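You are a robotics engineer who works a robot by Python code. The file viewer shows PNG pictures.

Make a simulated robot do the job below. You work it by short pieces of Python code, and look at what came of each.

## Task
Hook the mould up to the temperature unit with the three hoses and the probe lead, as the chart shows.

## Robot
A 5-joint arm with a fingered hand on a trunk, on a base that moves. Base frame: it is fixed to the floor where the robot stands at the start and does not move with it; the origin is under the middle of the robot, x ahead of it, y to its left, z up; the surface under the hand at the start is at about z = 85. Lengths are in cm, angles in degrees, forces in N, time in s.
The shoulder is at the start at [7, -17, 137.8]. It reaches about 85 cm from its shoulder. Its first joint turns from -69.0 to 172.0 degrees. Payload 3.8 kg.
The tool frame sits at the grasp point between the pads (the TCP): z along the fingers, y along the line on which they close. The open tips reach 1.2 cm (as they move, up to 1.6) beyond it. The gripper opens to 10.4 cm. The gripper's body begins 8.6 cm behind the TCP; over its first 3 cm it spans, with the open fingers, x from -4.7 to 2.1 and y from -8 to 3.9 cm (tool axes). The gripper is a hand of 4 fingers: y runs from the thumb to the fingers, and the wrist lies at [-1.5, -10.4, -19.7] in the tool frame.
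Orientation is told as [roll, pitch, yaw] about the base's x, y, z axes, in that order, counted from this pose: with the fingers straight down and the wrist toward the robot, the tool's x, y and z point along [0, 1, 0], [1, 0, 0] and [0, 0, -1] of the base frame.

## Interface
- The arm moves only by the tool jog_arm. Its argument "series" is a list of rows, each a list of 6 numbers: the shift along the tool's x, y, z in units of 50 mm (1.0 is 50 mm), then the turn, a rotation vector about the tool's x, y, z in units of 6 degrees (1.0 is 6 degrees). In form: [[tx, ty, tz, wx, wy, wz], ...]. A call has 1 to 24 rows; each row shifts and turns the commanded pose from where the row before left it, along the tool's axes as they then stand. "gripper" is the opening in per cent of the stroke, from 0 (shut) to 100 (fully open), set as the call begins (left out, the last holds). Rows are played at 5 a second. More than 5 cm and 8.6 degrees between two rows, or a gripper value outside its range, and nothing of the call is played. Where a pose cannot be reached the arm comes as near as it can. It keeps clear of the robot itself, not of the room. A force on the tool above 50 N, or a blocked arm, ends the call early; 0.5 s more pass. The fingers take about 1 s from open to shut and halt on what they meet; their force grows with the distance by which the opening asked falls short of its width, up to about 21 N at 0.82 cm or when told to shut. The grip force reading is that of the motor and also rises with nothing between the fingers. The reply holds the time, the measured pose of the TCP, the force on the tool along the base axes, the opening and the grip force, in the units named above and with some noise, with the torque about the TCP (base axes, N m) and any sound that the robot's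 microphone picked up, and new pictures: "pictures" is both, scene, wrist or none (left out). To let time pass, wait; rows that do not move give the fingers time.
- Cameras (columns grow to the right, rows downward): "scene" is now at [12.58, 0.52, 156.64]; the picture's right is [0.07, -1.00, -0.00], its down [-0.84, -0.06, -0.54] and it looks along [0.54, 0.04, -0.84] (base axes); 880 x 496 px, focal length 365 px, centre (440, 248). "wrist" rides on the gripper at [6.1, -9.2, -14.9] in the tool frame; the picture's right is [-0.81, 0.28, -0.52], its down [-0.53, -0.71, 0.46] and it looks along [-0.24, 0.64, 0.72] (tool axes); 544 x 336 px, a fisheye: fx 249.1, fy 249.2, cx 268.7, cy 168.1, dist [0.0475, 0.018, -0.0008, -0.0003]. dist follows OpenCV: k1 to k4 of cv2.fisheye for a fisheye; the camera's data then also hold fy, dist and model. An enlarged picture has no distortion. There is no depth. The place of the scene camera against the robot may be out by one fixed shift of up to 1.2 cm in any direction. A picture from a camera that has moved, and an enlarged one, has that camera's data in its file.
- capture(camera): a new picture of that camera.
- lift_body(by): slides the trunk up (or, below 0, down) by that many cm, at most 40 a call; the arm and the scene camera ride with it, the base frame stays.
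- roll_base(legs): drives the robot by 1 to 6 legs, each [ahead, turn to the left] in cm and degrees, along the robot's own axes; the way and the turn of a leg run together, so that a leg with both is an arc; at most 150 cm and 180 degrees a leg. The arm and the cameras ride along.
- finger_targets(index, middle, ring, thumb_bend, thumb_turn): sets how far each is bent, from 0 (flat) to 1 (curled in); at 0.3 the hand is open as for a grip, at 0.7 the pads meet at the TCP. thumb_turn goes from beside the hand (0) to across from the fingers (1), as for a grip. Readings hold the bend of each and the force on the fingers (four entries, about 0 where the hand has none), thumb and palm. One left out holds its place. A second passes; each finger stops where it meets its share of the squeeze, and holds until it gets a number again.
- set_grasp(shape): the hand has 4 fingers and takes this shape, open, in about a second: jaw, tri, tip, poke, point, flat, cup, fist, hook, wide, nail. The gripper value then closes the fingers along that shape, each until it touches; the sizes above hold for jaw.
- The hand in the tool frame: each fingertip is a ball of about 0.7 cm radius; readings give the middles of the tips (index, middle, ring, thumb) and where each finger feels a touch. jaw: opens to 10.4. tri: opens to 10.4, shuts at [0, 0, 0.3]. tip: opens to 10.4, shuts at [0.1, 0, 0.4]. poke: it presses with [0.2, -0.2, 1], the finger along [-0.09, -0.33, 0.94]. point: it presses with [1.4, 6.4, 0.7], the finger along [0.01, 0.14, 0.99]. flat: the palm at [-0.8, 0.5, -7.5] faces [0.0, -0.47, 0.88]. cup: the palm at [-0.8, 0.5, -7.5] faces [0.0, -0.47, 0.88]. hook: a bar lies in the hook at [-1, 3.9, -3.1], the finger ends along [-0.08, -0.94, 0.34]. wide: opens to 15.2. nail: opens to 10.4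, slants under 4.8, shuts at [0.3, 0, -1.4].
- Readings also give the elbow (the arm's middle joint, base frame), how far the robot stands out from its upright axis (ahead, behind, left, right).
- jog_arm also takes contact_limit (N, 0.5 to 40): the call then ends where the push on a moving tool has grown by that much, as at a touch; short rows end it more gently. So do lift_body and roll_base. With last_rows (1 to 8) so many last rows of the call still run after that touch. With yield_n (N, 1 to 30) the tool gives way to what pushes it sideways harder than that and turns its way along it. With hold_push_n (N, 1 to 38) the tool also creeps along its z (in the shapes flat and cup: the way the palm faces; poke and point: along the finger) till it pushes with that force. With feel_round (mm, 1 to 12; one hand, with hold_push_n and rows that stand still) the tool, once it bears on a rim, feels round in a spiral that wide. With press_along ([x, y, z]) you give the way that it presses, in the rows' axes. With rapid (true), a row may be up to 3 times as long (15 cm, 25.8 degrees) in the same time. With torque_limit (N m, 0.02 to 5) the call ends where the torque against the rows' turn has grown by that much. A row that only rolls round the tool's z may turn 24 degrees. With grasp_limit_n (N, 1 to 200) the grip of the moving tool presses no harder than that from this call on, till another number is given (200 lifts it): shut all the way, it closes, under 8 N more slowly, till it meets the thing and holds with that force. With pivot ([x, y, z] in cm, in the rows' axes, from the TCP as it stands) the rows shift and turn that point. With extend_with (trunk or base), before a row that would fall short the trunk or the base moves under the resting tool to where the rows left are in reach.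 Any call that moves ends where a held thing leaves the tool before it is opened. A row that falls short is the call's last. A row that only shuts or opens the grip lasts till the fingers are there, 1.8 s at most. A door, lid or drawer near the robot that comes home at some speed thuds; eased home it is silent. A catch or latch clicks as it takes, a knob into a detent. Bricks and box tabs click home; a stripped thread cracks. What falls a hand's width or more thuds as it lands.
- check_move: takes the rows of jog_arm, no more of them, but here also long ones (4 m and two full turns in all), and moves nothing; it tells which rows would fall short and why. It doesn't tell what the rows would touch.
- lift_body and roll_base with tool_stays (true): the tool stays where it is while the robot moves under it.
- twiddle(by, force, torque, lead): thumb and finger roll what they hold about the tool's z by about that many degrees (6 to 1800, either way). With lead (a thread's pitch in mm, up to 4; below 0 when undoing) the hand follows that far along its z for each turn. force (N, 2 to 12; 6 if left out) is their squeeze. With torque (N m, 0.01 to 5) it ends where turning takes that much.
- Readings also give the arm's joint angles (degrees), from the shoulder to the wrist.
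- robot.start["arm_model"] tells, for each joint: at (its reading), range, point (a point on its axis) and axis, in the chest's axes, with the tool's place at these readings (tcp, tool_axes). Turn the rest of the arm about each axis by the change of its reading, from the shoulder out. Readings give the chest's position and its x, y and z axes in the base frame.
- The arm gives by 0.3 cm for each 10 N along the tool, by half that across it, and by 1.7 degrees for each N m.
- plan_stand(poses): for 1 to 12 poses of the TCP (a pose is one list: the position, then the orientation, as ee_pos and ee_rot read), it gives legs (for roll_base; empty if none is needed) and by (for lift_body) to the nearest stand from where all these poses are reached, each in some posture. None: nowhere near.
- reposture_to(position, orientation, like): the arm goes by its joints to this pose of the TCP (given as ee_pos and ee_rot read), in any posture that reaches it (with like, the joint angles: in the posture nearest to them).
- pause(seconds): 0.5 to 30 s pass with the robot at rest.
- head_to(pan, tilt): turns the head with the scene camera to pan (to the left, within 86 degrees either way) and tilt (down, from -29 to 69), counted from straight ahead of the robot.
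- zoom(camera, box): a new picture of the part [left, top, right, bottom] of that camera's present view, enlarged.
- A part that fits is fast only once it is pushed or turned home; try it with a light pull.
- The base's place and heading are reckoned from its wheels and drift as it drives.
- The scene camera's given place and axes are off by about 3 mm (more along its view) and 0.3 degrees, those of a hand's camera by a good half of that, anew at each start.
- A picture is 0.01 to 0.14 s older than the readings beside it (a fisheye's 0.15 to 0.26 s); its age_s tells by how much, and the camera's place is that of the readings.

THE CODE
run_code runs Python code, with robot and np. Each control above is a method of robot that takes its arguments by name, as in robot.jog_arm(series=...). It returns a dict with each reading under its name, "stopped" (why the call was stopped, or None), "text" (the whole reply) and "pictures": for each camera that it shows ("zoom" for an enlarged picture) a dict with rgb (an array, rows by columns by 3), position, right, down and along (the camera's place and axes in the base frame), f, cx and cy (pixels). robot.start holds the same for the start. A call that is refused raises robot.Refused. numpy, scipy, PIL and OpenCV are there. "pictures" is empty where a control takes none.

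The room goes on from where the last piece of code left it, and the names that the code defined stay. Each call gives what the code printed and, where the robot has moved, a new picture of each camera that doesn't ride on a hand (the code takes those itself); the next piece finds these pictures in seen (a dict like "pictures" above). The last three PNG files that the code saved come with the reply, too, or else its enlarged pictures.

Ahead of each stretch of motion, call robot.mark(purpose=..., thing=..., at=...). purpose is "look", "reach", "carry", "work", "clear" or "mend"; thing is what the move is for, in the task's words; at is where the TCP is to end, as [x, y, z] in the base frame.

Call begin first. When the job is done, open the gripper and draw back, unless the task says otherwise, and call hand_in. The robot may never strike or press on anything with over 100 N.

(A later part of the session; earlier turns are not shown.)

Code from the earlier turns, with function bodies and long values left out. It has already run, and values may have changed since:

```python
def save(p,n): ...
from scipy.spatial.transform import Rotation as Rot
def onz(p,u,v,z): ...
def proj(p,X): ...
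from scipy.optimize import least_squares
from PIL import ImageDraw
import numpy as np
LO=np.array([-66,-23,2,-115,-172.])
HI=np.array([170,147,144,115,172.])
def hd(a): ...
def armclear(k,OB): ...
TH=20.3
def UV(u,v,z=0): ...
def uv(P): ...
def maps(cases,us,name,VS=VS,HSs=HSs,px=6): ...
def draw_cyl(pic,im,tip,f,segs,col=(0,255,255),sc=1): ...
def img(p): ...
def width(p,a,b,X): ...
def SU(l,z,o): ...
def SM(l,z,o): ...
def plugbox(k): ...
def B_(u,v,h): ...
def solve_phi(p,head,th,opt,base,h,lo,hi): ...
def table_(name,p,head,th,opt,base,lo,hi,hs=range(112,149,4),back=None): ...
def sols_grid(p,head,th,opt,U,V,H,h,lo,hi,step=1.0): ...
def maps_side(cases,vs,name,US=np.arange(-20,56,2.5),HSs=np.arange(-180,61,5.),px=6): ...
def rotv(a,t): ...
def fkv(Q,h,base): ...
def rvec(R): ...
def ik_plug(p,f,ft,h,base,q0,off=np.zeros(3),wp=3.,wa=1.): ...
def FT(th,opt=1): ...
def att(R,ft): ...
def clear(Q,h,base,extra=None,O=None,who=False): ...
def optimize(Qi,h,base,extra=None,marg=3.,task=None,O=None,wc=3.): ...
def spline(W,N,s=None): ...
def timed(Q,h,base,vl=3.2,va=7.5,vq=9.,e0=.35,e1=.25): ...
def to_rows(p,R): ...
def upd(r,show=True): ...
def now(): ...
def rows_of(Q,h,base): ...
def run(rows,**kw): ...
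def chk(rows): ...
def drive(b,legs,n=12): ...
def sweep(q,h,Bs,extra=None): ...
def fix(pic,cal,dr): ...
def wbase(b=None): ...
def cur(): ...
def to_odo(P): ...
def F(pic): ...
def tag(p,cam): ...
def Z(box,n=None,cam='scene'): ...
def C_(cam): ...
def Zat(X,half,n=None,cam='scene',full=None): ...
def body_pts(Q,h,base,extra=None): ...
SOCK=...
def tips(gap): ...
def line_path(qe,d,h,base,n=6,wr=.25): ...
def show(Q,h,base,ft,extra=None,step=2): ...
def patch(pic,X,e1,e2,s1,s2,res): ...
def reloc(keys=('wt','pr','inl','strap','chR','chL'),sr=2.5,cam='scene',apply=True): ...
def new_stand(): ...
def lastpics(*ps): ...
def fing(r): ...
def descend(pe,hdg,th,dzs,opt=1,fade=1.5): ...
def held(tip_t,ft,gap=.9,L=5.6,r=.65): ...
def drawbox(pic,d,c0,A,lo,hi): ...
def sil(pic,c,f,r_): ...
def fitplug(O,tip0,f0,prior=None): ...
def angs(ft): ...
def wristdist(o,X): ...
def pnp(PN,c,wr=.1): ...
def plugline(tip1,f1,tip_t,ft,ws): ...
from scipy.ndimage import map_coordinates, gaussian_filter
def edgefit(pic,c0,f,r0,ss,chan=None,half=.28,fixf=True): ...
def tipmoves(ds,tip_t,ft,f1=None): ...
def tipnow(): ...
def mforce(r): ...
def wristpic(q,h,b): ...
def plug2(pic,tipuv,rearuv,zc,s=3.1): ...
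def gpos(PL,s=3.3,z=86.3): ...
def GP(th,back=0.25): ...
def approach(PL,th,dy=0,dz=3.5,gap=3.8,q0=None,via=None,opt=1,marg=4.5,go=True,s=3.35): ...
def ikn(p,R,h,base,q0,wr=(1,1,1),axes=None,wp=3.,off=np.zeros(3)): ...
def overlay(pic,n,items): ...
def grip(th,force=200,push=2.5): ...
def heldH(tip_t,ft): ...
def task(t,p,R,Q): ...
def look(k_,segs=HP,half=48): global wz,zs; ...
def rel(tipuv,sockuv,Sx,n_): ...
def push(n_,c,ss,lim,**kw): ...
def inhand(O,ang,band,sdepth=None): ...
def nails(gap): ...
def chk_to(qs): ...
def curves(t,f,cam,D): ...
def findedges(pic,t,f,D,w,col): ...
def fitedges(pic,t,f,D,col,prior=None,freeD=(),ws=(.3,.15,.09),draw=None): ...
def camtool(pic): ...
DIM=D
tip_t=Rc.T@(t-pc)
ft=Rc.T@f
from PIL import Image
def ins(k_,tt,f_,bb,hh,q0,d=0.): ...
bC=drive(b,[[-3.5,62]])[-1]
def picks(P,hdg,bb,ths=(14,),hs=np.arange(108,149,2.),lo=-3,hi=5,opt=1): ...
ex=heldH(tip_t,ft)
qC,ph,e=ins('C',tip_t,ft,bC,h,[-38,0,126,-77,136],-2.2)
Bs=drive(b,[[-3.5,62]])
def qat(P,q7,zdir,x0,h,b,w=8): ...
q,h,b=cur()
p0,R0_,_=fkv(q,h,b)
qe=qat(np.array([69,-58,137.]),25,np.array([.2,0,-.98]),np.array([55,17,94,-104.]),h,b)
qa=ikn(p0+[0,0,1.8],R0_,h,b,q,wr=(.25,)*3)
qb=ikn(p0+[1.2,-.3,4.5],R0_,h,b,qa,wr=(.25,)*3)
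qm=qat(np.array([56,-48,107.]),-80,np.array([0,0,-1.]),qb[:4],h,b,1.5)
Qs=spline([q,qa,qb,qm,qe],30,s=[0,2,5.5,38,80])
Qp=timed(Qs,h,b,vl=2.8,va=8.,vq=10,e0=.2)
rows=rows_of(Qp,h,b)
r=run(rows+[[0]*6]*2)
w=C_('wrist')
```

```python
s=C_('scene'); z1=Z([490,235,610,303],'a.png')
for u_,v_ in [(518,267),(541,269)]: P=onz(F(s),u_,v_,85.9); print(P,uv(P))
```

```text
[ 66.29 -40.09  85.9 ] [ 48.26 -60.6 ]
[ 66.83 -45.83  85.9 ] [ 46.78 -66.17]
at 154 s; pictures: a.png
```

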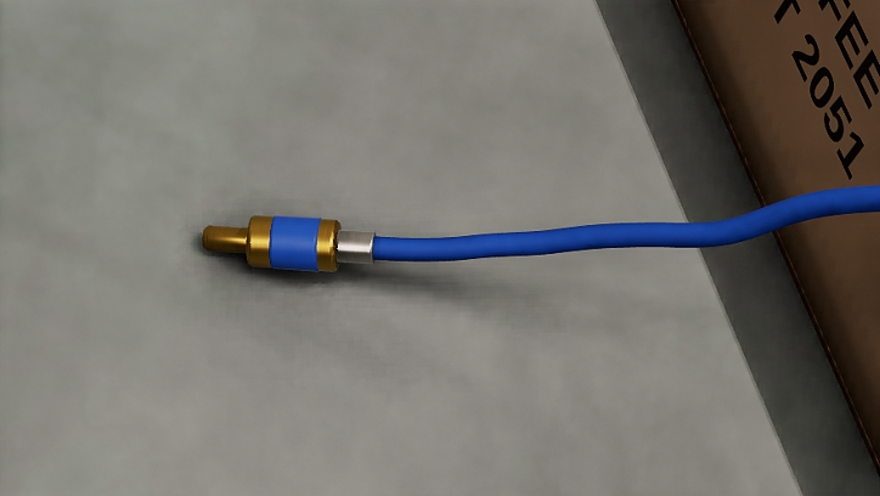

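```python
q,h,b=cur(); bC=drive(b,[[-3.8,62]])[-1]; print(uv(bC),bC[2]-TH)
qC,ph,e=ins('C',tip_t,ft,bC,h,[-38,0,126,-77,136],-2.0); print('C pre',qC,ph)
pC,RC,_=fkv(qC,h,bC); print(pC)
for dz in (3,5,7):
    qt=ikn(pC+[1.5,-3.5,dz],RC,h,bC,qC,wr=(.25,)*3); qt[4]-=25; pp,RR,_=fkv(qt,h,bC); print(dz,qt,pp,att(RR,ft),'pre-turn',fkv(qt,h,b)[0],uv(fkv(qt,h,b)[0]),sweep(qt,h,drive(b,[[-3.8,65]]),ex).round(1))
qt=ikn(pC+[1.5,-3.5,5],RC,h,bC,qC,wr=(.25,)*3); qt[4]-=25
qm=qat(np.array([50,-50,116.]),60,np.array([0,0.2,-1.]),np.array([10,10,120,-100.]),h,b,2)
Qp=timed(spline([q,qm,qt],30,s=[0,1,2]),h,b,vl=2.8,va=8,vq=10); show(Qp,h,b,ft,ex,2); print(len(Qp))
chk_to([qm,qt,qC])
```

```text
[ -8.53 -31.23] 42.54881941941527
C pre [-36.65  -0.96 116.38 -69.01 134.23] 44.6
[ 27.03 -17.61  89.76]
3 [-42.41   3.84 124.34 -71.11 113.2 ] [ 26.88 -21.29  92.53] [47.1  3.3 37.9] pre-turn [ 26.88 -46.42  92.53] [  9.1  -52.87] [8.8 7.8 7.1 6.3 6.  5.8 5.6 5.5 5.1 4.9 4.8 4.7 4.5]
5 [-43.21   4.09 128.66 -74.61 113.45] [ 26.88 -21.29  94.53] [47.   3.3 37.8] pre-turn [ 26.88 -46.42  94.53] [  9.1  -52.86] [10.4  9.6  8.8  8.2  7.9  7.7  7.5  6.2  5.1  4.9  4.8  4.7  4.5]
7 [-43.82   4.35 132.87 -78.21 113.71] [ 26.88 -21.28  96.53] [47.   3.4 37.7] pre-turn [ 26.88 -46.42  96.53] [  9.11 -52.86] [12.2 11.4 10.6 10.2  9.9  9.6  8.1  6.2  5.1  4.9  4.8  4.7  4.5]
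0 [  52.   16.  104. -110.   25.] [ 69.2 -57.9 136.8] [58.6 -0.4 -9.5] 27.5
2 [  46.   16.  109. -111.   28.] [ 67.4 -56.8 134.1] [57.2  0.8 -8.1] 26.4
4 [  38.   15.  116. -113.   34.] [ 64.2 -55.3 130. ] [54.8  2.8 -5.8] 25.7
6 [  30.   14.  123. -114.   40.] [ 60.6 -53.8 126.3] [52.   4.9 -3. ] 25.5
8 [  22.   14.  130. -114.   46.] [ 56.9 -52.4 122.6] [48.5  7.2  0.3] 23.9
10 [  13.   13.  135. -113.   53.] [ 53.1 -51.  119.1] [43.7  9.5  4.6] 22.3
12 [   4.   12.  138. -110.   62.] [ 49.4 -49.8 115.3] [37.3 11.6  9.9] 21.1
14 [  -6.   10.  139. -106.   71.] [ 45.9 -48.8 111.3] [29.1 12.9 16.2] 20.6
16 [ -15.    9.  138. -100.   80.] [ 42.5 -47.9 107.3] [19.7 12.9 22.5] 20.3
18 [-23.   8. 136. -93.  90.] [ 38.8 -47.3 103.3] [10.1 11.5 28.2] 16.3
20 [-31.   6. 133. -86.  99.] [ 34.9 -46.9  99.7] [ 0.7  9.  32.7] 12.8
22 [-38.   5. 131. -80. 107.] [ 30.7 -46.6  96.7] [-7.9  6.1 35.9] 10.8
24 [-42.   4. 129. -76. 112.] [ 27.7 -46.5  95. ] [-13.5   3.9  37.4] 10.5
25 [-43.   4. 129. -75. 113.] [ 26.9 -46.4  94.5] [-15.    3.3  37.8] 10.4
{}
26
would fall short: row 19 (row 19: the arm would meet the robot's body; short by 0.5 cm and 2.0 degrees; no clear posture reaches the last pose from here; it does with the base -10.0 cm ahead and 0.0 to the left and the trunk moved by -15.0; with extend_with the robot looks for a place from which the rows are in reach)
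at 154 s; pictures: scene
```

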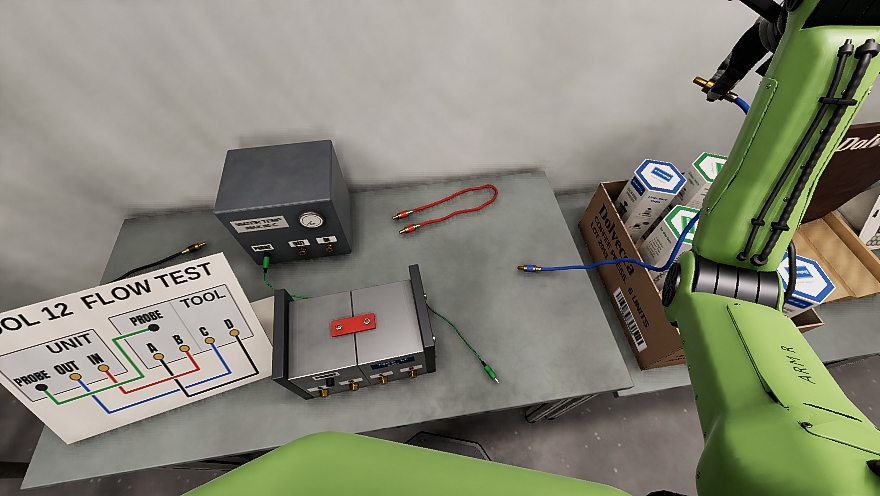

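```python
for s_,tn in [(-3.8,66),(-3.8,70),(-5,62),(-5,66),(-6,62),(-6,66),(-7.5,62)]:
    bb=drive(b,[[s_,tn]])[-1]; qC,ph,e=ins('C',tip_t,ft,bb,h,[-38,0,126,-77,136],-2.5)
    th=14; t2=np.array([0,0,.45])+3.3*FT(th); q2,ph2,e2=ins('OUT',t2,FT(th),bb,143,[10,0,60,-70,140],1.9)
    print(s_,tn,uv(bb).round(1),qC.round(0),ph,'| OUT',q2.round(0),ph2,round(float(clear(q2,143,bb)),1)); chk_to([qm,qt,qC])
```

```text
-3.8 66 [ -8.5 -31.4] [-39.   0. 117. -68. 139.] 44.4 | OUT [ 33.  12.  54. -82. 139.] 34.0 0.4
every row is in reach
-3.8 70 [ -8.4 -31.5] [-41.   2. 118. -67. 144.] 43.7 | OUT [ 32.  15.  55. -85. 141.] 30.4 0.4
every row is in reach
-5 62 [ -9.6 -31.5] [-36.  -1. 116. -70. 134.] 44.3 | OUT [ 37.   9.  47. -76. 137.] 37.3 0.4
every row is in reach
-5 66 [ -9.6 -31.6] [-37.   1. 117. -70. 140.] 43.5 | OUT [ 36.  12.  49. -79. 139.] 34.0 0.4
every row is in reach
-6 62 [-10.6 -31.7] [-34.   0. 116. -72. 135.] 43.6 | OUT [ 40.   9.  42. -74. 136.] 37.3 0.4
every row is in reach
-6 66 [-10.5 -31.8] [-36.   2. 116. -71. 140.] 42.7 | OUT [ 38.  13.  45. -77. 138.] 34.1 0.4
every row is in reach
-7.5 62 [-12.  -31.9] [-31.   1. 115. -74. 135.] 42.6 | OUT [ 44.  10.  33. -69. 135.] 37.4 0.4
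every row is in reach
at 154 s; pictures: scene
```

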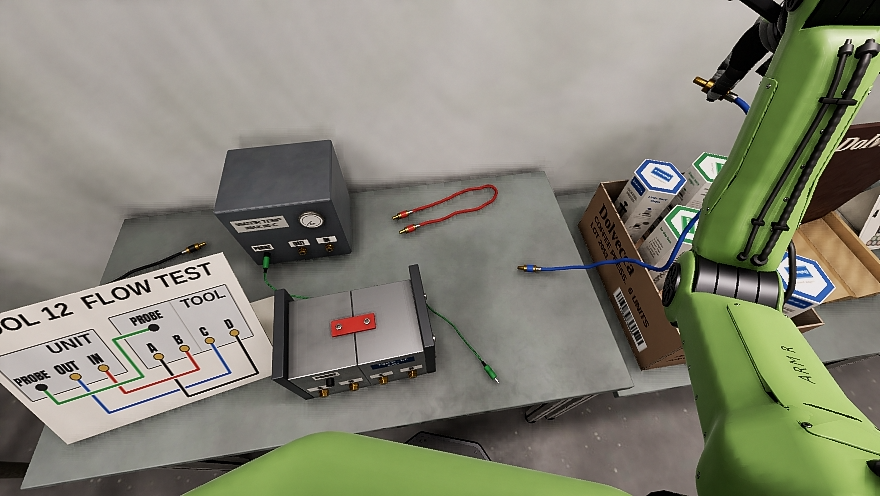

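```python
q,h,b=cur(); bC=drive(b,[[-5.5,64]])[-1]
qC,ph,e=ins('C',tip_t,ft,bC,h,[-38,0,126,-77,136],-2.0); pC,RC,_=fkv(qC,h,bC)
qt=ikn(pC+[3.,-3.5,7],RC,h,bC,qC,wr=(.1,)*3); qt[4]=85; pp,RR,_=fkv(qt,h,bC); print(qt,pp,att(RR,ft),'pre-turn',fkv(qt,h,b)[0],att(fkv(qt,h,b)[1],ft),sweep(qt,h,drive(b,[[-5.5,68]]),ex).round(1))
qm=qat(np.array([51,-50,116.]),52,np.array([0,0.2,-1.]),np.array([10,10,120,-100.]),h,b,2)
Qp=timed(spline([q,qm,qt],30,s=[0,1,2]),h,b,vl=2.8,va=8,vq=10); show(Qp,h,b,ft,ex,4); print(len(Qp))
rows=rows_of(Qp,h,b); chk(rows)
assert sweep(qt,h,drive(b,[[-5.5,68]]),ex).min()>2
robot.mark(purpose='carry',thing='blue hose',at=to_odo(pC))
r=run(rows); fing(r)
s=C_('scene'); save(s,'s.png')
```

```text
[-40.89   9.29 131.93 -81.13  85.  ] [ 26.62 -22.59  96.01] [80.5  0.4 28.7] pre-turn [ 26.42 -48.26  96.01] [16.5  0.4 28.7] [11.9 11.1 10.4  9.8  9.5  9.3  8.8  7.2  6.5  4.5  3.1  2.8  2.8]
0 [  52.   16.  104. -110.   25.] [ 69.2 -57.9 136.8] [58.6 -0.4 -9.5] 27.5
4 [  38.   14.  116. -112.   33.] [ 64.3 -54.8 129.7] [55.9  2.5 -5.4] 25.8
8 [  22.   12.  129. -113.   43.] [ 57.  -51.7 121.9] [50.9  6.1  1. ] 23.8
12 [   4.   11.  136. -110.   55.] [ 49.3 -49.7 114.2] [43.   8.2  9.3] 20.7
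16 [ -14.   10.  137. -100.   67.] [ 41.5 -48.7 106.3] [32.9  7.2 18.1] 19.5
20 [-31.  10. 134. -89.  78.] [ 32.8 -48.3  99.4] [22.8  3.6 25.3] 13.1
24 [-41.   9. 132. -81.  85.] [ 26.4 -48.3  96. ] [16.5  0.4 28.7] 11.9
{}
25
every row is in reach
fingertips at the last pose, as now bent (base frame): [[28.2, -49.2, 95.3], [26.5, -49.5, 94.9], [24.4, -51.9, 101.6], [26.7, -47.1, 96.5]]
t 158.7 stop None pos [27.01, -48.43, 96.1] rot [9.7, 28.9, -72.4] F [-0.8, -0.3, -0.2] gap 1.26 gf 11.9 q [-40.9   9.2 131.9 -81.4  84.8] base [  6.6  -30.32   0.53] h 147.71
    ['touch: [[0.82, 0.9, 0.47], [-0.87, 0.93, 0.41], -, [0.06, -0.94, 0.41]]', "joints allow a turn about the tool's z of: [30.0, 0.0]"]
   tips [[0.81, 1.29, 0.38], [-0.92, 1.31, 0.5], [-2.46, -0.38, -6.67], [0.0, -1.39, 0.32]] ff [4.7, 5.5, 0.1, 0.0, 9.3, 0.0] bend [0.66, 0.66, 1.0, 0.65, 1.0]
at 159 s; pictures: scene, s.png
```

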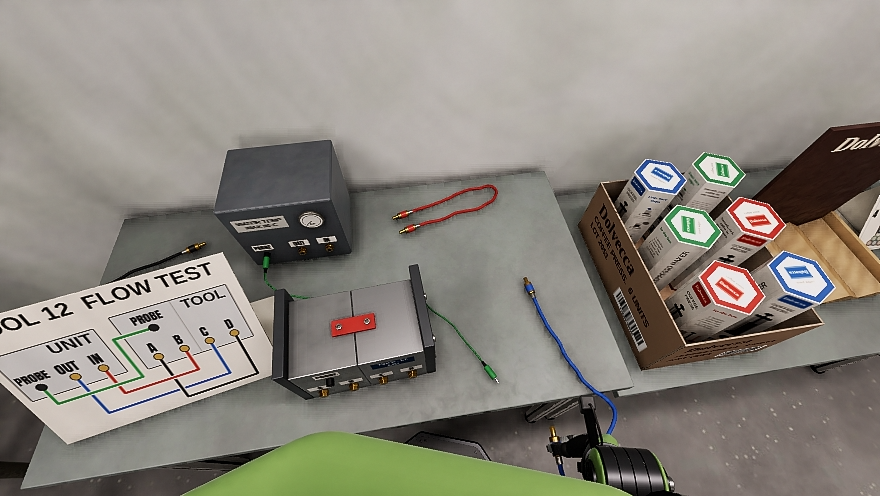

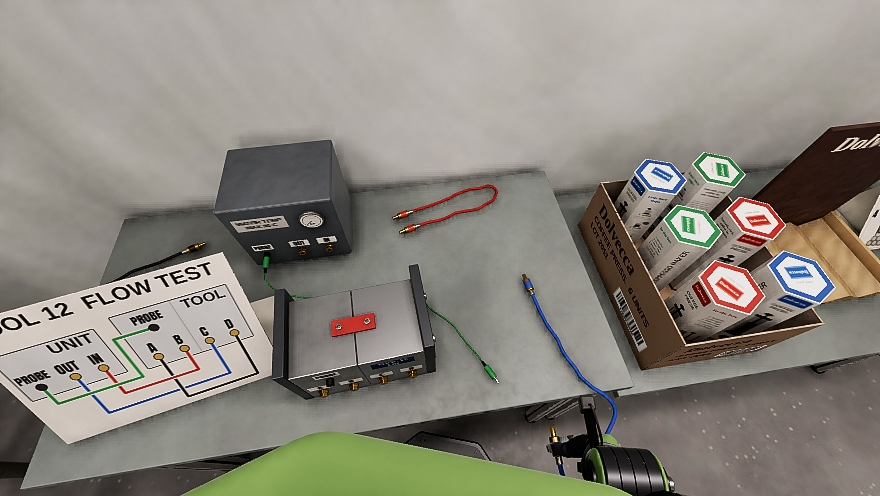

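```python
r=upd(robot.roll_base(legs=[[-5.5,62.5]])); fing(r); new_stand()
r=upd(robot.head_to(pan=-40,tilt=58))
reloc(); q,h,b=cur(); print(b,uv(b),b[2]-TH)
w=C_('wrist'); save(w,'w.png')
```

```text
t 162.3 stop None pos [27.55, -23.08, 95.94] rot [9.8, 28.8, -9.3] F [0.7, 0.3, 0.1] gap 1.26 gf 12.6 q [-40.9   9.2 131.8 -81.3  84.8] base [  2.25 -32.98  63.54] h 147.86
    ['touch: [[0.77, 0.92, 0.46], [-0.88, 0.9, 0.41], -, [-0.07, -0.93, 0.51]]']
   tips [[0.81, 1.29, 0.38], [-0.92, 1.31, 0.5], [-2.46, -0.38, -6.67], [-0.1, -1.48, 0.23]] ff [4.4, 5.6, 0.1, 0.1, 9.5, 0.0] bend [0.66, 0.65, 1.0, 0.66, 1.0]
t 163.9 stop None pos [27.55, -23.09, 95.94] rot [9.8, 28.8, -9.3] F [0.1, 0.0, 0.1] gap 1.26 gf 11.8 q [-40.9   9.2 131.8 -81.3  84.8] base [  2.25 -32.97  63.51] h 147.86
    ['touch: [[0.8, 0.89, 0.56], [-0.9, 0.91, 0.39], -, [-0.07, -0.88, 0.55]]']
   wt 0.78 -1.98 0.5;   pr 0.9 -2.02 0.66;   inl 0.96 -1.78 0.22;   strap 0.77 -1.14 -0.06;   chR 0.94 -1.58 0.3;   chL 0.89 -2.18 0.86;
 drift [-0.98 -0.23 -1.05] res 0.02 6
[  1.27 -33.2   62.46] [-10.33 -31.58] 42.15952535773657
at 164 s; pictures: scene, w.png
```

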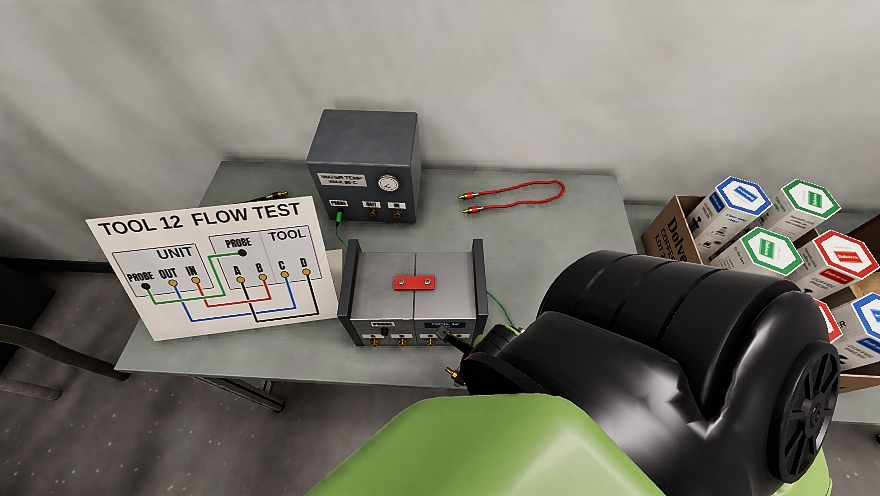

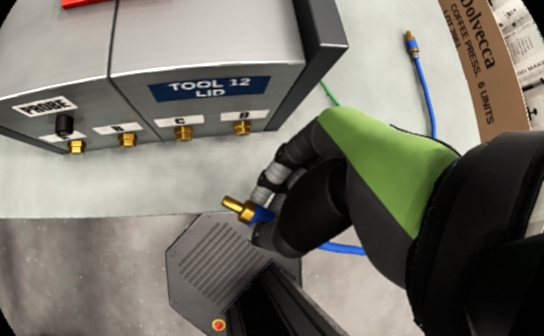

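```python
wf=C_('wrist'); print(F(wf)['position'])
W1={k:Zat(SOCK[k][0]+[0,0,1.5]+1.2*hd(23),32,None,'wrist',wf) for k in 'ABCD'}
sf=C_('scene'); S1={k:Zat(SOCK[k][0]+[0,0,1.5]+1.2*hd(23),12,None,'scene',sf) for k in 'ABCD'}
def mosaic(ps,n,cols=2,mark=None):
    ims=[]
    for k,p in ps.items():
        im=img(p); d=ImageDraw.Draw(im)
        if mark:
            for X in mark(k): u,v=proj(F(p),X)[0]; d.ellipse([u-2,v-2,u+2,v+2],fill='cyan')
        ims.append(im)
    w_,h_=max(i.width for i in ims),max(i.height for i in ims); M=Image.new('RGB',(w_*cols,h_*int(np.ceil(len(ims)/cols))))
    for i,im in enumerate(ims): M.paste(im,(w_*(i%cols),h_*(i//cols)))
    M.save(n); print(w_,h_)
mosaic(W1,'a.png',mark=lambda k:[SOCK[k][0]]); mosaic(S1,'b.png',mark=lambda k:[SOCK[k][0]])
```

```text
[ 26.95 -20.34 114.3 ]
544 544
880 496
at 164 s; pictures: a.png, b.png
```

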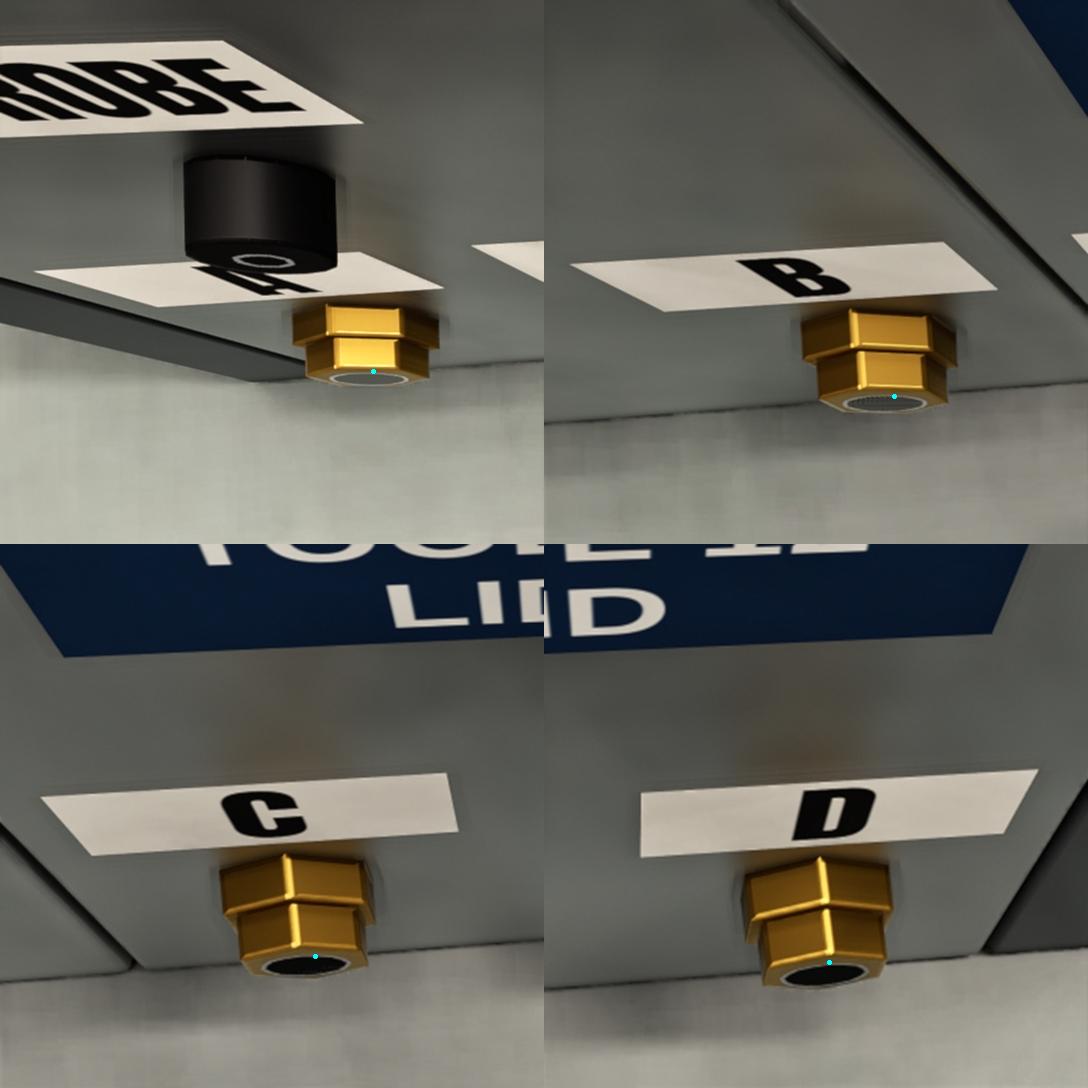

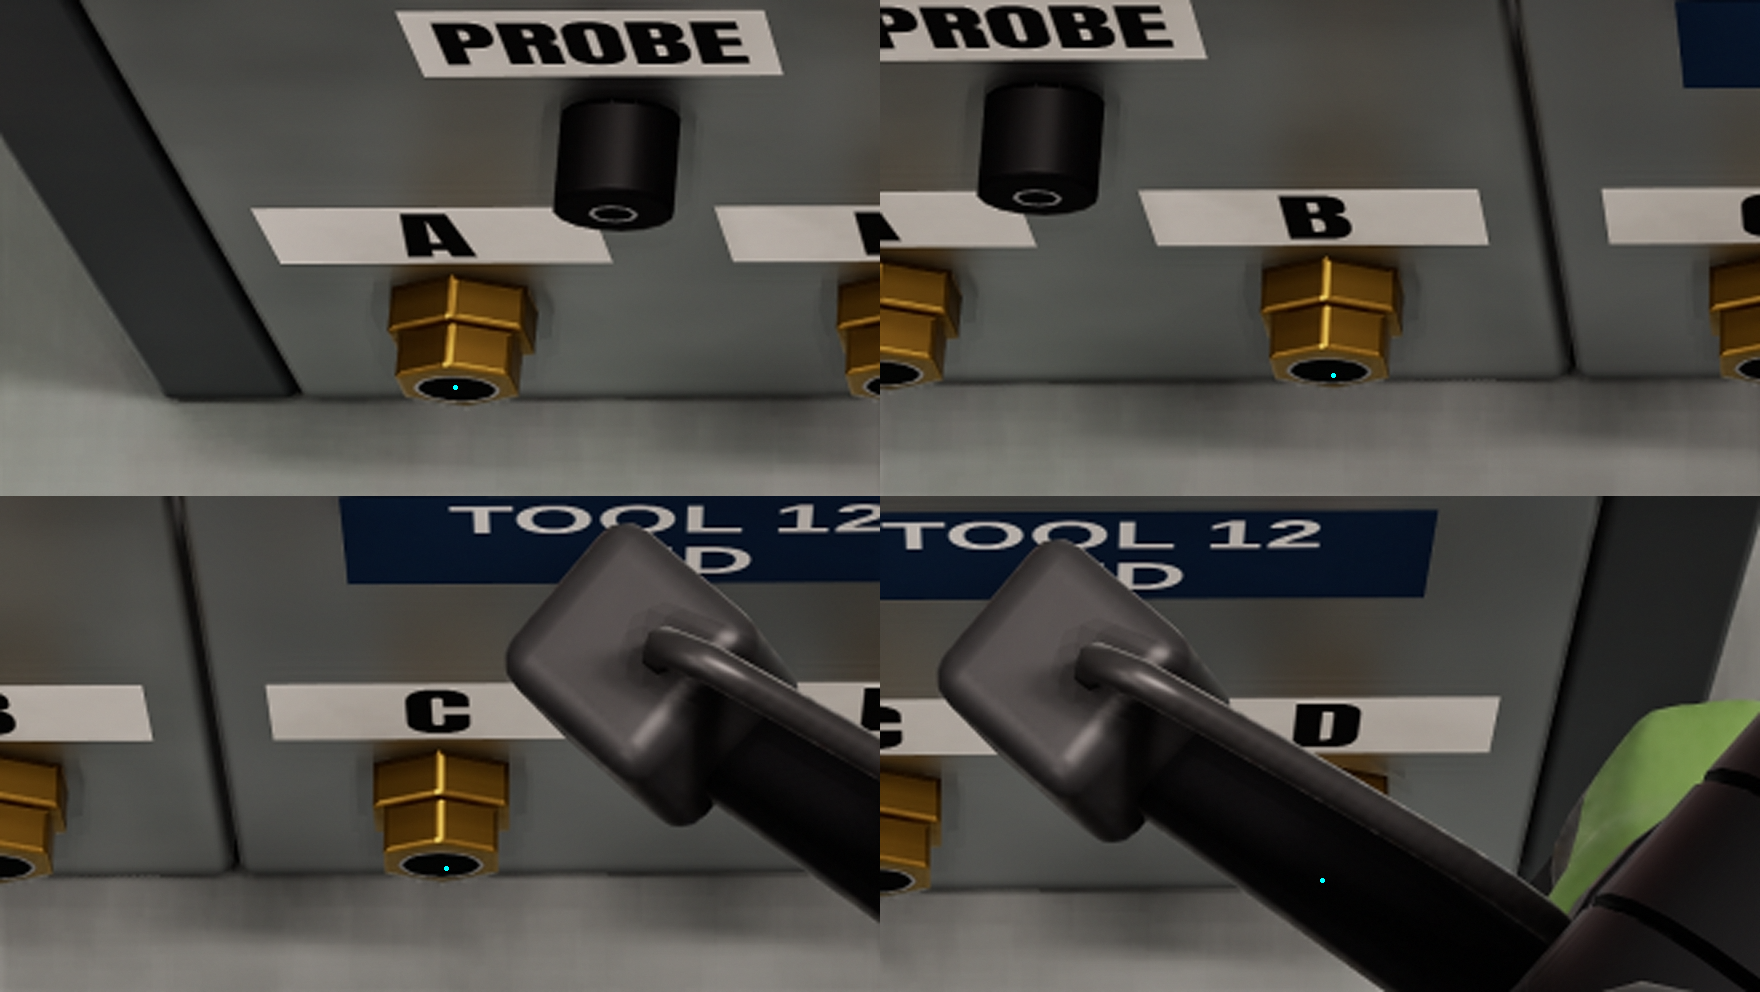

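```python
nM=hd(23.); lM=hd(113.); ZZ=np.array([0,0,1.])
OBS=[]
for k,d in dict(A=dict(ATL=(34,271),ATR=(378,252),ABR=(444,288),ABL=(158,307),PTR=(222,41),PBR=(363,123),MP=(265,261),A=(368,379)),
  B=dict(BTL=(27,264),BTR=(400,242),BBR=(454,289),BBL=(120,311),B=(339,403)),
  C=dict(CTL=(40,253),CTR=(446,229),CBR=(458,287),CBL=(92,311),C=(304,421),LBL=(64,113)),
  D=dict(DTL=(97,250),DTR=(494,225),DBR=(460,289),DBL=(96,313),D=(280,431),LBR=(448,89))).items():
    OBS+=[(1,F(W1[k]),n,np.array(u)) for n,u in d.items()]
for k,d in dict(A=dict(ATL=(250,208),ABL=(281,264),ABR=(612,262),PTL=(395,11),PTR=(765,11),PBR=(784,75),PBL=(425,77),MP=(613,213),A=(456,387)),
  B=dict(BTL=(258,191),BTR=(599,189),BBR=(609,244),BBL=(278,245),B=(449,371)),
  C=dict(CTL=(265,189),CBL=(274,244),C=(440,369),LBL=(348,87)),
  D=dict(DTR=(620,200),DBR=(610,256),LTR=(558,14),LBR=(543,101))).items():
    OBS+=[(0,F(S1[k]),n,np.array(u)) for n,u in d.items()]
def mmodel(m):
    """points in the mould's frame: along the axis (0 = mouths), left, up (0 = socket axes)"""
    d,w,z0,z1,zp,dp,wp,p0,p1,lc,lw,l0,l1=m; M={}
    for k,y in zip('ABCD',(9,3,-3,-9)):
        M[k]=[0,y,0]
        for n,sy,z in (('TL',1,z1),('TR',-1,z1),('BL',1,z0),('BR',-1,z0)): M[k+n]=[d,y+sy*w,z]
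    M['MP']=[dp,6,zp]
    for n,sy,za,zb in (('TL',1,p1,l1),('TR',-1,p1,l1),('BL',1,p0,l0),('BR',-1,p0,l0)): M['P'+n]=[d,6+sy*wp,za]; M['L'+n]=[d,lc+sy*lw,zb]
    return {k:np.array(v,float) for k,v in M.items()}
O_M=(SOCK['B'][0]+SOCK['C'][0])/2; A_M=np.stack([nM,lM,ZZ],1)
def mpose(x): return O_M+A_M@x[:3], A_M@Rot.from_rotvec(np.radians(x[3:])).as_matrix()
def bundle(OBS,nv,m0):
    def f(x):
        M=mmodel(x[:13]); r=[]
        for i,p,n,u in OBS:
            o,A=mpose(x[13+6*i:19+6*i]); X=o+A@M[n]; r.append((proj(p,X)[0]-u)*np.linalg.norm(X-p['position'])/p['f'])
        return np.r_[np.concatenate(r),[.03*x[16+6*i+j] for i in range(nv) for j in range(3)]]
    s=least_squares(f,np.r_[m0,np.zeros(6*nv)],loss='soft_l1',f_scale=.02); cov=np.linalg.pinv(s.jac.T@s.jac)*.012**2
    print('model',s.x[:13],'\nsd',np.sqrt(np.diag(cov))[:13]); print(s.x[13:].reshape(-1,6),'\nsd',np.sqrt(np.diag(cov))[13:].reshape(-1,6),'rms',np.sqrt(np.mean(s.fun**2)).round(3),np.abs(s.fun).max().round(3)); return s.x
xb=bundle(OBS,2,[1.2,2.2,1.5,3.8,7.2,0,2.2,8.5,11,-6,4,7.5,10.5]); MM=mmodel(xb[:13])
```

```text
model [ 1.21  2.2   1.55  3.73  6.94  0.02  2.2   8.57 10.76 -6.    3.99  7.48 10.47] 
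sd [0.01 0.   0.02 0.02 0.02 0.01 0.01 0.02 0.02 0.01 0.01 0.03 0.05]
[[ 0.12  0.09 -0.21 -0.08  0.28  0.01]
 [-0.1   0.15 -0.01  0.06 -0.11 -0.11]] 
sd [[0.01 0.01 0.04 0.05 0.08 0.03]
 [0.01 0.   0.02 0.06 0.08 0.03]] rms 0.041 0.402
at 164 s; pictures: none, as the robot has not moved
```

```python
def resid(OBS,x):
    M=mmodel(x[:13])
    for i,p,n,u in OBS:
        o,A=mpose(x[13+6*i:19+6*i]); X=o+A@M[n]; e=(proj(p,X)[0]-u)*np.linalg.norm(X-p['position'])/p['f']
        if np.abs(e).max()>.025: print(i,n,e.round(3))
resid(OBS,xb)
```

```text
1 ATR [-0.4  0. ]
at 164 s; pictures: none, as the robot has not moved
```

```python
OBS=[o for o in OBS if not(o[0]==1 and o[2]=='ATR')]; xb=bundle(OBS,2,xb[:13]); MM=mmodel(xb[:13])
oW,AW=mpose(xb[19:25]); print({k:(oW+AW@MM[k]).round(2) for k in ('A','B','C','D','MP')})
for k in ('A','B','C','D','MP'): SOCK[k]=(oW+AW@MM[k],22.9)
RM=[([MM[k+n] for n in ('TL','TR','BR','BL')],1 if k!='L' else -1) for k in 'ABCDPL']
def facefit(pics,rects,o,A,ws=(.35,.12,.06),draw=None,wr=.05):
    """pose of a labelled face from the labels' edges in enlarged pictures"""
    P=[F(p) for p in pics]; I=[gaussian_filter(np.asarray(p['rgb']).astype(float),(1,1,0)) for p in pics]; x=np.zeros(6)
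    def pose(x): return o+A@x[:3],A@Rot.from_rotvec(np.radians(x[3:])).as_matrix()
    for w in ws:
        oo,AA=pose(x); E=[]
        for j,(pc,im) in enumerate(zip(P,I)):
            for C,pol in rects:
                cen=proj(pc,oo+AA@np.mean(C,0))[0]
                for a,b_ in zip(C,C[1:]+C[:1]):
                    for t in np.linspace(.12,.88,8):
                        Xm=a+(b_-a)*t; X=oo+AA@Xm
                        if (X-pc['position'])@pc['along']<1: continue
                        u=proj(pc,X)[0]; d=proj(pc,X+.02*AA@(b_-a))[0]-u; n=np.array([-d[1],d[0]])/np.linalg.norm(d); n*=np.sign(n@(u-cen))
                        k=np.linalg.norm(X-pc['position'])/pc['f']; s=np.linspace(-w/k,w/k,61); px=u+s[:,None]*n
                        if px.min()<2 or px[:,0].max()>im.shape[1]-3 or px[:,1].max()>im.shape[0]-3: continue
                        pr=np.stack([map_coordinates(im[...,c],[px[:,1]-.5,px[:,0]-.5],order=1) for c in range(3)],1)
                        ch=pr.mean(1) if pol>0 else -pr[:,0]; g=-np.gradient(ch,s); i=g.argmax()
                        if i<3 or i>57 or g[i]<5: continue
                        ins_=np.array([map_coordinates(im[...,c],[[u[1]+(s[i]-3.5)*n[1]-.5],[u[0]+(s[i]-3.5)*n[0]-.5]],order=1)[0] for c in range(3)]); out=np.array([map_coordinates(im[...,c],[[u[1]+(s[i]+3.5)*n[1]-.5],[u[0]+(s[i]+3.5)*n[0]-.5]],order=1)[0] for c in range(3)])
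                        if np.ptp(out)>22 or (pol>0 and (np.ptp(ins_)>35 or ins_.mean()<out.mean()+25)) or (pol<0 and ins_[2]<ins_[0]+12): continue
                        wt=np.where(np.abs(s-s[i])<3,np.maximum(g-.5*g[i],0),0); E.append((j,Xm,u+n*(s*wt).sum()/wt.sum(),n,k))
        J=np.array([e[0] for e in E]); XM=np.array([e[1] for e in E]); U_=np.array([e[2] for e in E]); N_=np.array([e[3] for e in E]); K_=np.array([e[4] for e in E])
        def res(x):
            oo,AA=pose(x); X=oo+XM@AA.T; r=np.zeros(len(E))
            for j,pc in enumerate(P):
                m=J==j
                if m.any(): r[m]=((proj(pc,X[m])-U_[m])*N_[m]).sum(1)*K_[m]/.01
            return np.r_[r,wr/.01*x[3:]]
        s=least_squares(res,x,loss='cauchy'); x=s.x
    cov=np.linalg.pinv(s.jac.T@s.jac); print('  face: n',len(E),'med %.3f'%(np.median(np.abs(s.fun[:len(E)]))*.01),'offset',x,'sd',np.sqrt(np.diag(cov))[:3])
    return pose(x)
o1,A1=facefit(list(W1.values()),RM,oW,AW)
def plugnow(col,draw='a.png',half=30,wf=None,D=None):
    global tip_t,ft
    wf=wf or C_('wrist'); p,R=camtool(wf); z=Zat(p+R@(tip_t-1.8*ft),half,None,'wrist',wf); p,R=camtool(z)
    t,f,_=fitedges(z,p+R@tip_t,R@ft,D or DIM,col,draw=draw); tt=R.T@(t-p); ff=R.T@f; print('  in hand',tt,angs(ff),'was',tip_t,angs(ft)); return tt,ff,t,f
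tt,ff,_,_=plugnow('blue')
```

```text
model [ 1.2   2.2   1.55  3.74  6.94  0.02  2.2   8.57 10.76 -6.    3.99  7.49 10.47] 
sd [0.01 0.   0.02 0.02 0.02 0.01 0.01 0.02 0.02 0.01 0.01 0.03 0.05]
[[ 0.12  0.08 -0.2  -0.08  0.3   0.01]
 [-0.1   0.15 -0.    0.05 -0.1  -0.11]] 
sd [[0.01 0.01 0.04 0.05 0.08 0.03]
 [0.01 0.   0.02 0.06 0.08 0.03]] rms 0.008 0.023
{'A': array([26.98, -4.12, 89.51]), 'B': array([29.31, -9.65, 89.5 ]), 'C': array([ 31.64, -15.18,  89.5 ]), 'D': array([ 33.98, -20.71,  89.49]), 'MP': array([28.16, -6.89, 96.44])}
  face: n 165 med 0.004 offset [-0.01 -0.    0.01  0.02  0.05  0.  ] sd [0.   0.   0.01]
  edges {'sil': 40, 'band': 36, 'tip': 5} med res 0.005 cm sd depth 0.032
  in hand [ 3.16 -0.1   0.87] [ 6.5 -1.1] was [3.21 0.04 0.9 ] [8.9 1.1]
at 164 s; pictures: a.png
```

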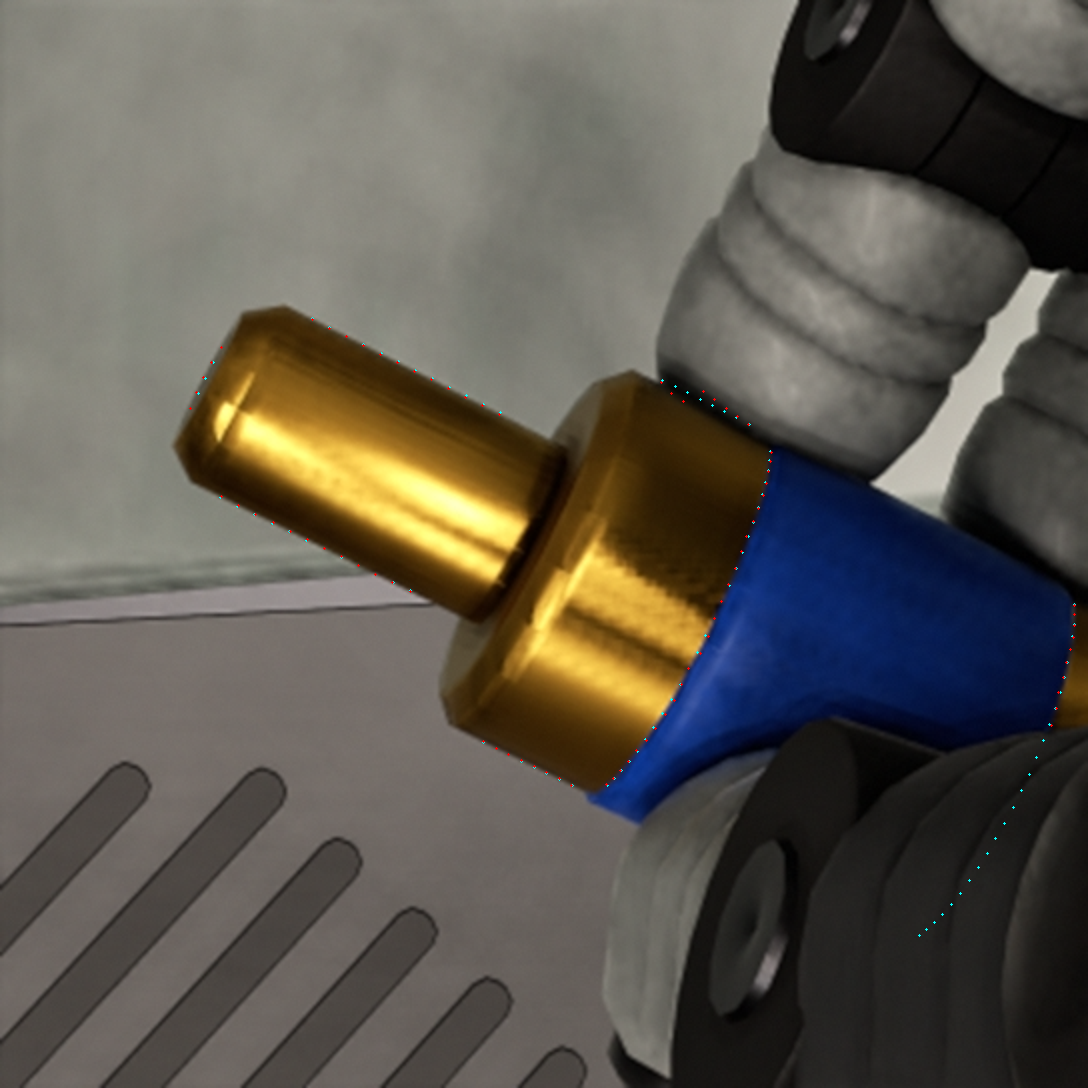

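```python
tip_t,ft=tt,ff; ex=heldH(tip_t,ft); q,h,b=cur()
qC,ph,e=ins('C',tip_t,ft,b,h,[-38,0,126,-77,136],-1.0); qC2,_,_=ins('C',tip_t,ft,b,h,qC,-2.2); print(qC,ph,clear(qC,h,b,ex,who=True))
qn=ik_plug(SOCK['C'][0]-2.2*nM+[0,0,.8]-.7*lM,hd(29),ft,h,b,qC,off=tip_t)
Qp=timed(spline([q,qn,qC],20,s=[0,8.5,10]),h,b,vl=1.5,va=7,vq=9); show(Qp,h,b,ft,ex,1)
rows=rows_of(Qp,h,b); chk(rows)
assert clear(Qp,h,b,ex).min()>1
robot.mark(purpose='carry',thing='blue hose',at=to_odo(fkv(qC,h,b)[0]))
r=run(rows+[[0]*6]*3); fing(r)
def gap(k_,col,rects,o,A,M,keys,half=32):
    """pin against socket, both in the same hand-camera view"""
    global tip_t,ft
    wf=C_('wrist'); save(wf,'w.png'); ps=[Zat(o+A@(M[k]+[1.2,0,2]),half,None,'wrist',wf) for k in keys]
    o2,A2=facefit(ps,rects,o,A); tt,ff,t,f=plugnow(col,wf=wf)
    p1,R1=camtool(ps[0]); t=p1+R1@tt; f=R1@ff; e=A2.T@(t-(o2+A2@M[k_])); fa=A2.T@f
    print('tip-socket along/left/up',e,'plug yaw/pitch',np.degrees([np.arctan2(fa[1],fa[0]),np.arcsin(fa[2])]))
    return e,fa,tt,ff
e,fa,tt,ff=gap('C','blue',RM,oW,AW,MM,'ABCD')
```

```text
[-29.27   0.95 114.52 -80.02 134.95] 40.0 {'table': (2.9, (12,)), 'mould': (2.6, (19,)), 'plateR': (4.9, (7,))}
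0 [-41.   9. 132. -81.  85.] [ 26.7 -23.8  96.1] [79.   3.3 28.9] 3.6
1 [-40.   9. 131. -81.  88.] [ 26.7 -23.5  95.7] [75.7  3.3 29.7] 3.7
2 [-40.   8. 130. -82.  92.] [ 26.6 -23.1  95.2] [70.5  3.2 30.9] 3.9
3 [-39.   7. 128. -82.  98.] [ 26.5 -22.6  94.6] [63.9  2.9 32.4] 4.1
4 [-38.   6. 127. -82. 104.] [ 26.5 -22.1  93.9] [57.3  2.4 33.8] 4.4
5 [-37.   5. 125. -83. 109.] [ 26.5 -21.5  93.2] [50.7  1.7 35. ] 4.7
6 [-35.   4. 123. -83. 115.] [ 26.6 -20.8  92.5] [44.1  1.1 36.2] 4.9
7 [-34.   3. 121. -82. 121.] [ 26.7 -20.   91.7] [37.5  0.5 37.2] 4.8
8 [-32.   2. 118. -82. 127.] [ 27. -19.  91.] [31.4  0.1 38.2] 4.0
9 [-31.   1. 117. -81. 131.] [ 27.4 -18.2  90.4] [27.2 -0.  39. ] 3.5
10 [-30.   1. 115. -80. 133.] [ 27.7 -17.6  90.1] [24.6 -0.  39.6] 2.9
11 [-29.   1. 115. -80. 135.] [ 27.9 -17.2  89.9] [22.9  0.  40. ] 2.6
{'table': (2.9, (11, 12)), 'mould': (2.6, (11, 19)), 'plateR': (3.6, (0, 14))}
every row is in reach
fingertips at the last pose, as now bent (base frame): [[29.7, -16.8, 88.8], [28.1, -17.4, 88.6], [27.1, -21.1, 94.9], [28.0, -15.3, 90.5]]
t 166.9 stop None pos [28.58, -16.42, 89.89] rot [5.6, 39.9, -67.4] F [-0.4, 0.5, -0.7] gap 1.25 gf 12.3 q [-29.3   0.9 114.7 -80.3 134.8] base [  2.25 -32.96  63.51] h 147.86
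    ['mean force: [-0.17, -0.32, -0.43]', 'touch: [[0.8, 0.76, 0.49], [-0.93, 0.9, 0.36], -, [-0.13, -0.91, 0.53]]', "joints allow a turn about the tool's z of: [0.0, 0.0]"]
   tips [[0.73, 1.16, 0.26], [-0.92, 1.31, 0.5], [-2.46, -0.38, -6.67], [-0.1, -1.48, 0.23]] ff [4.1, 5.9, 0.1, 0.0, 9.4, 0.0] bend [0.67, 0.65, 1.0, 0.66, 1.0]
  face: n 104 med 0.004 offset [-0.06 -0.02 -0.05  0.03  0.18 -0.07] sd [0.   0.01 0.04]
  edges {'sil': 40, 'band': 37, 'tip': 5} med res 0.005 cm sd depth 0.034
  in hand [ 3.08 -0.12  1.16] [ 9.1 -2.3] was [ 3.16 -0.1   0.87] [ 6.5 -1.1]
tip-socket along/left/up [-1.02  0.22 -0.17] plug yaw/pitch [ 2.81 -1.2 ]
at 167 s; pictures: scene, w.png, a.png
```

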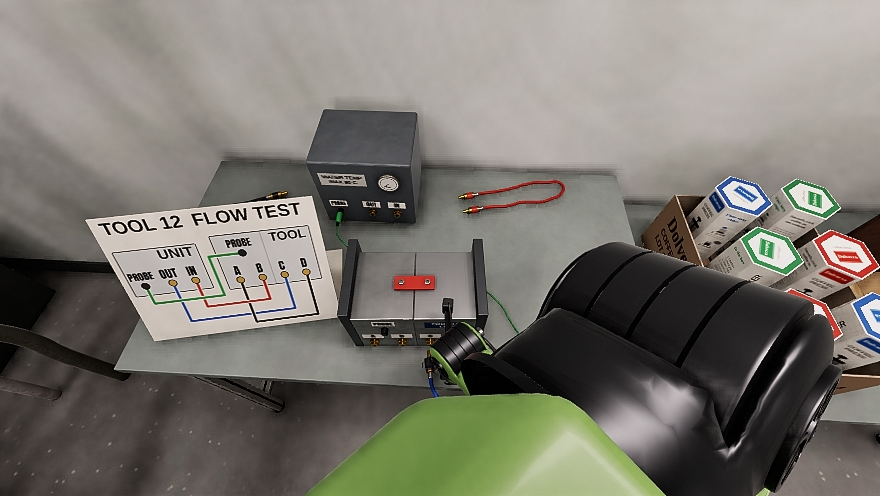

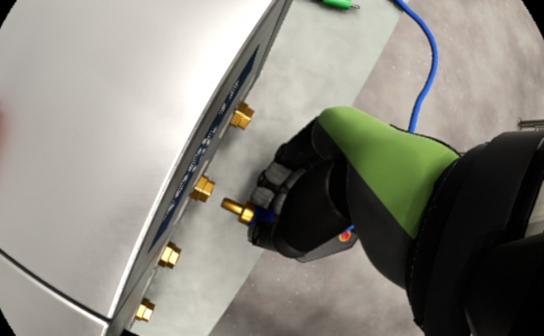

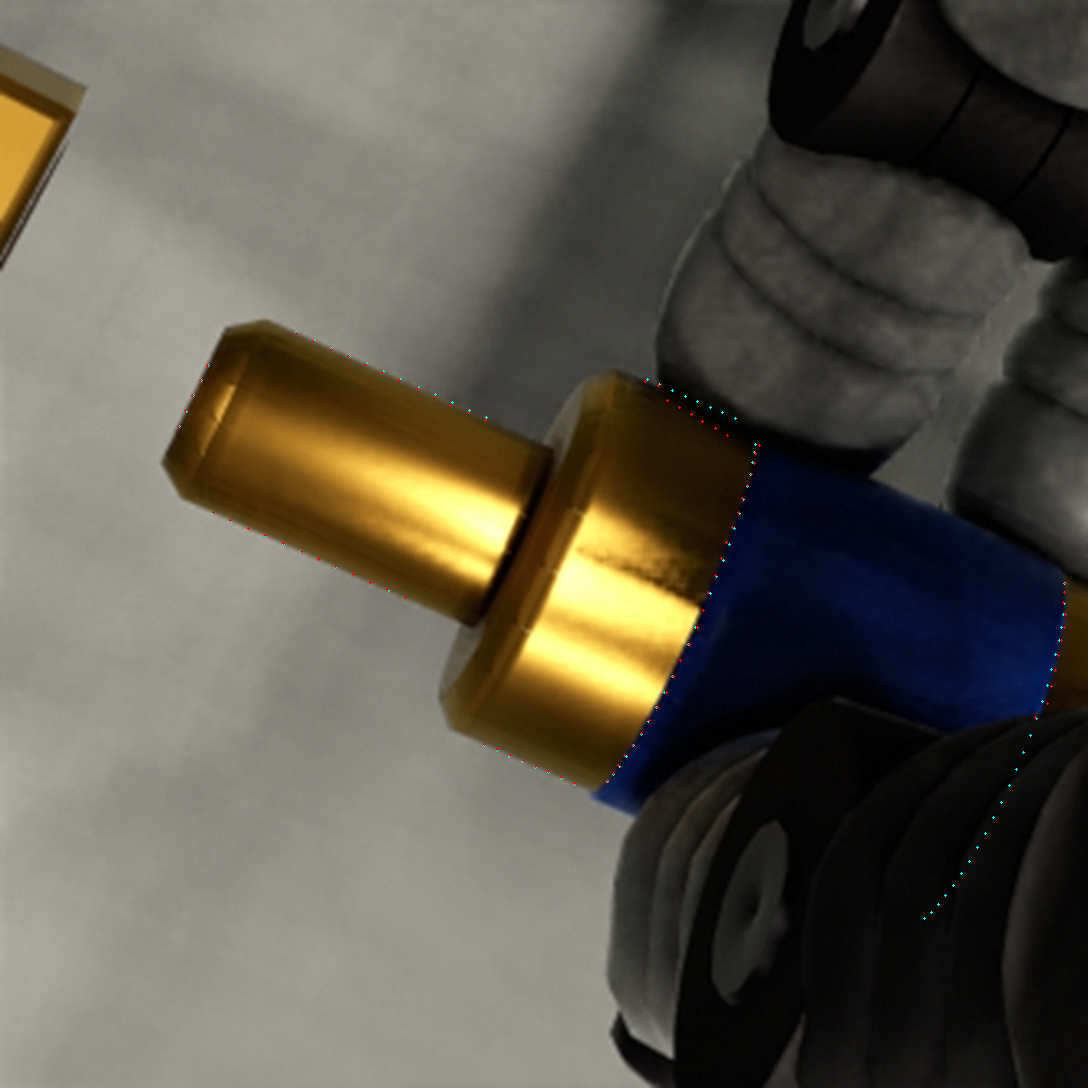

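```python
sf=C_('scene'); zs=Zat(SOCK['C'][0]-1.5*nM,12,'b.png','scene',sf)
S2=[Zat(oW+AW@(MM[k]+[1.2,0,1.5]),12,None,'scene',sf) for k in 'ABC']
oS,AS=mpose(xb[13:19]); oS,AS=facefit(S2,RM,oS,AS)
im=img(zs)
for dz,c in ((0,'cyan'),): draw_cyl(F(zs),im,oS+AS@(MM['C']+e+[0,0,dz]),AS@fa,[(0,.32),(.12,.44),(1.6,.44),(1.7,.9),(2.37,.9)],col=c)
im.save('a.png')
for i in range(2): gap('C','blue',RM,oW,AW,MM,'ABCD')
im.save('a.png')
```

```text
face: n 192 med 0.003 offset [ 0.    0.01 -0.02 -0.04  0.    0.01] sd [0.01 0.   0.02]
  face: n 105 med 0.004 offset [-0.06 -0.02 -0.04  0.05  0.17 -0.07] sd [0.   0.01 0.04]
  edges {'sil': 40, 'band': 37, 'tip': 5} med res 0.005 cm sd depth 0.032
  in hand [ 3.08 -0.12  1.15] [ 9.1 -2.3] was [ 3.16 -0.1   0.87] [ 6.5 -1.1]
tip-socket along/left/up [-1.02  0.22 -0.17] plug yaw/pitch [ 2.82 -1.19]
  face: n 107 med 0.004 offset [-0.06 -0.02 -0.05  0.02  0.18 -0.06] sd [0.   0.01 0.04]
  edges {'sil': 40, 'band': 37, 'tip': 5} med res 0.006 cm sd depth 0.035
  in hand [ 3.08 -0.12  1.15] [ 9.1 -2.3] was [ 3.16 -0.1   0.87] [ 6.5 -1.1]
tip-socket along/left/up [-1.02  0.22 -0.16] plug yaw/pitch [ 2.81 -1.23]
at 167 s; pictures: b.png, w.png, a.png
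```

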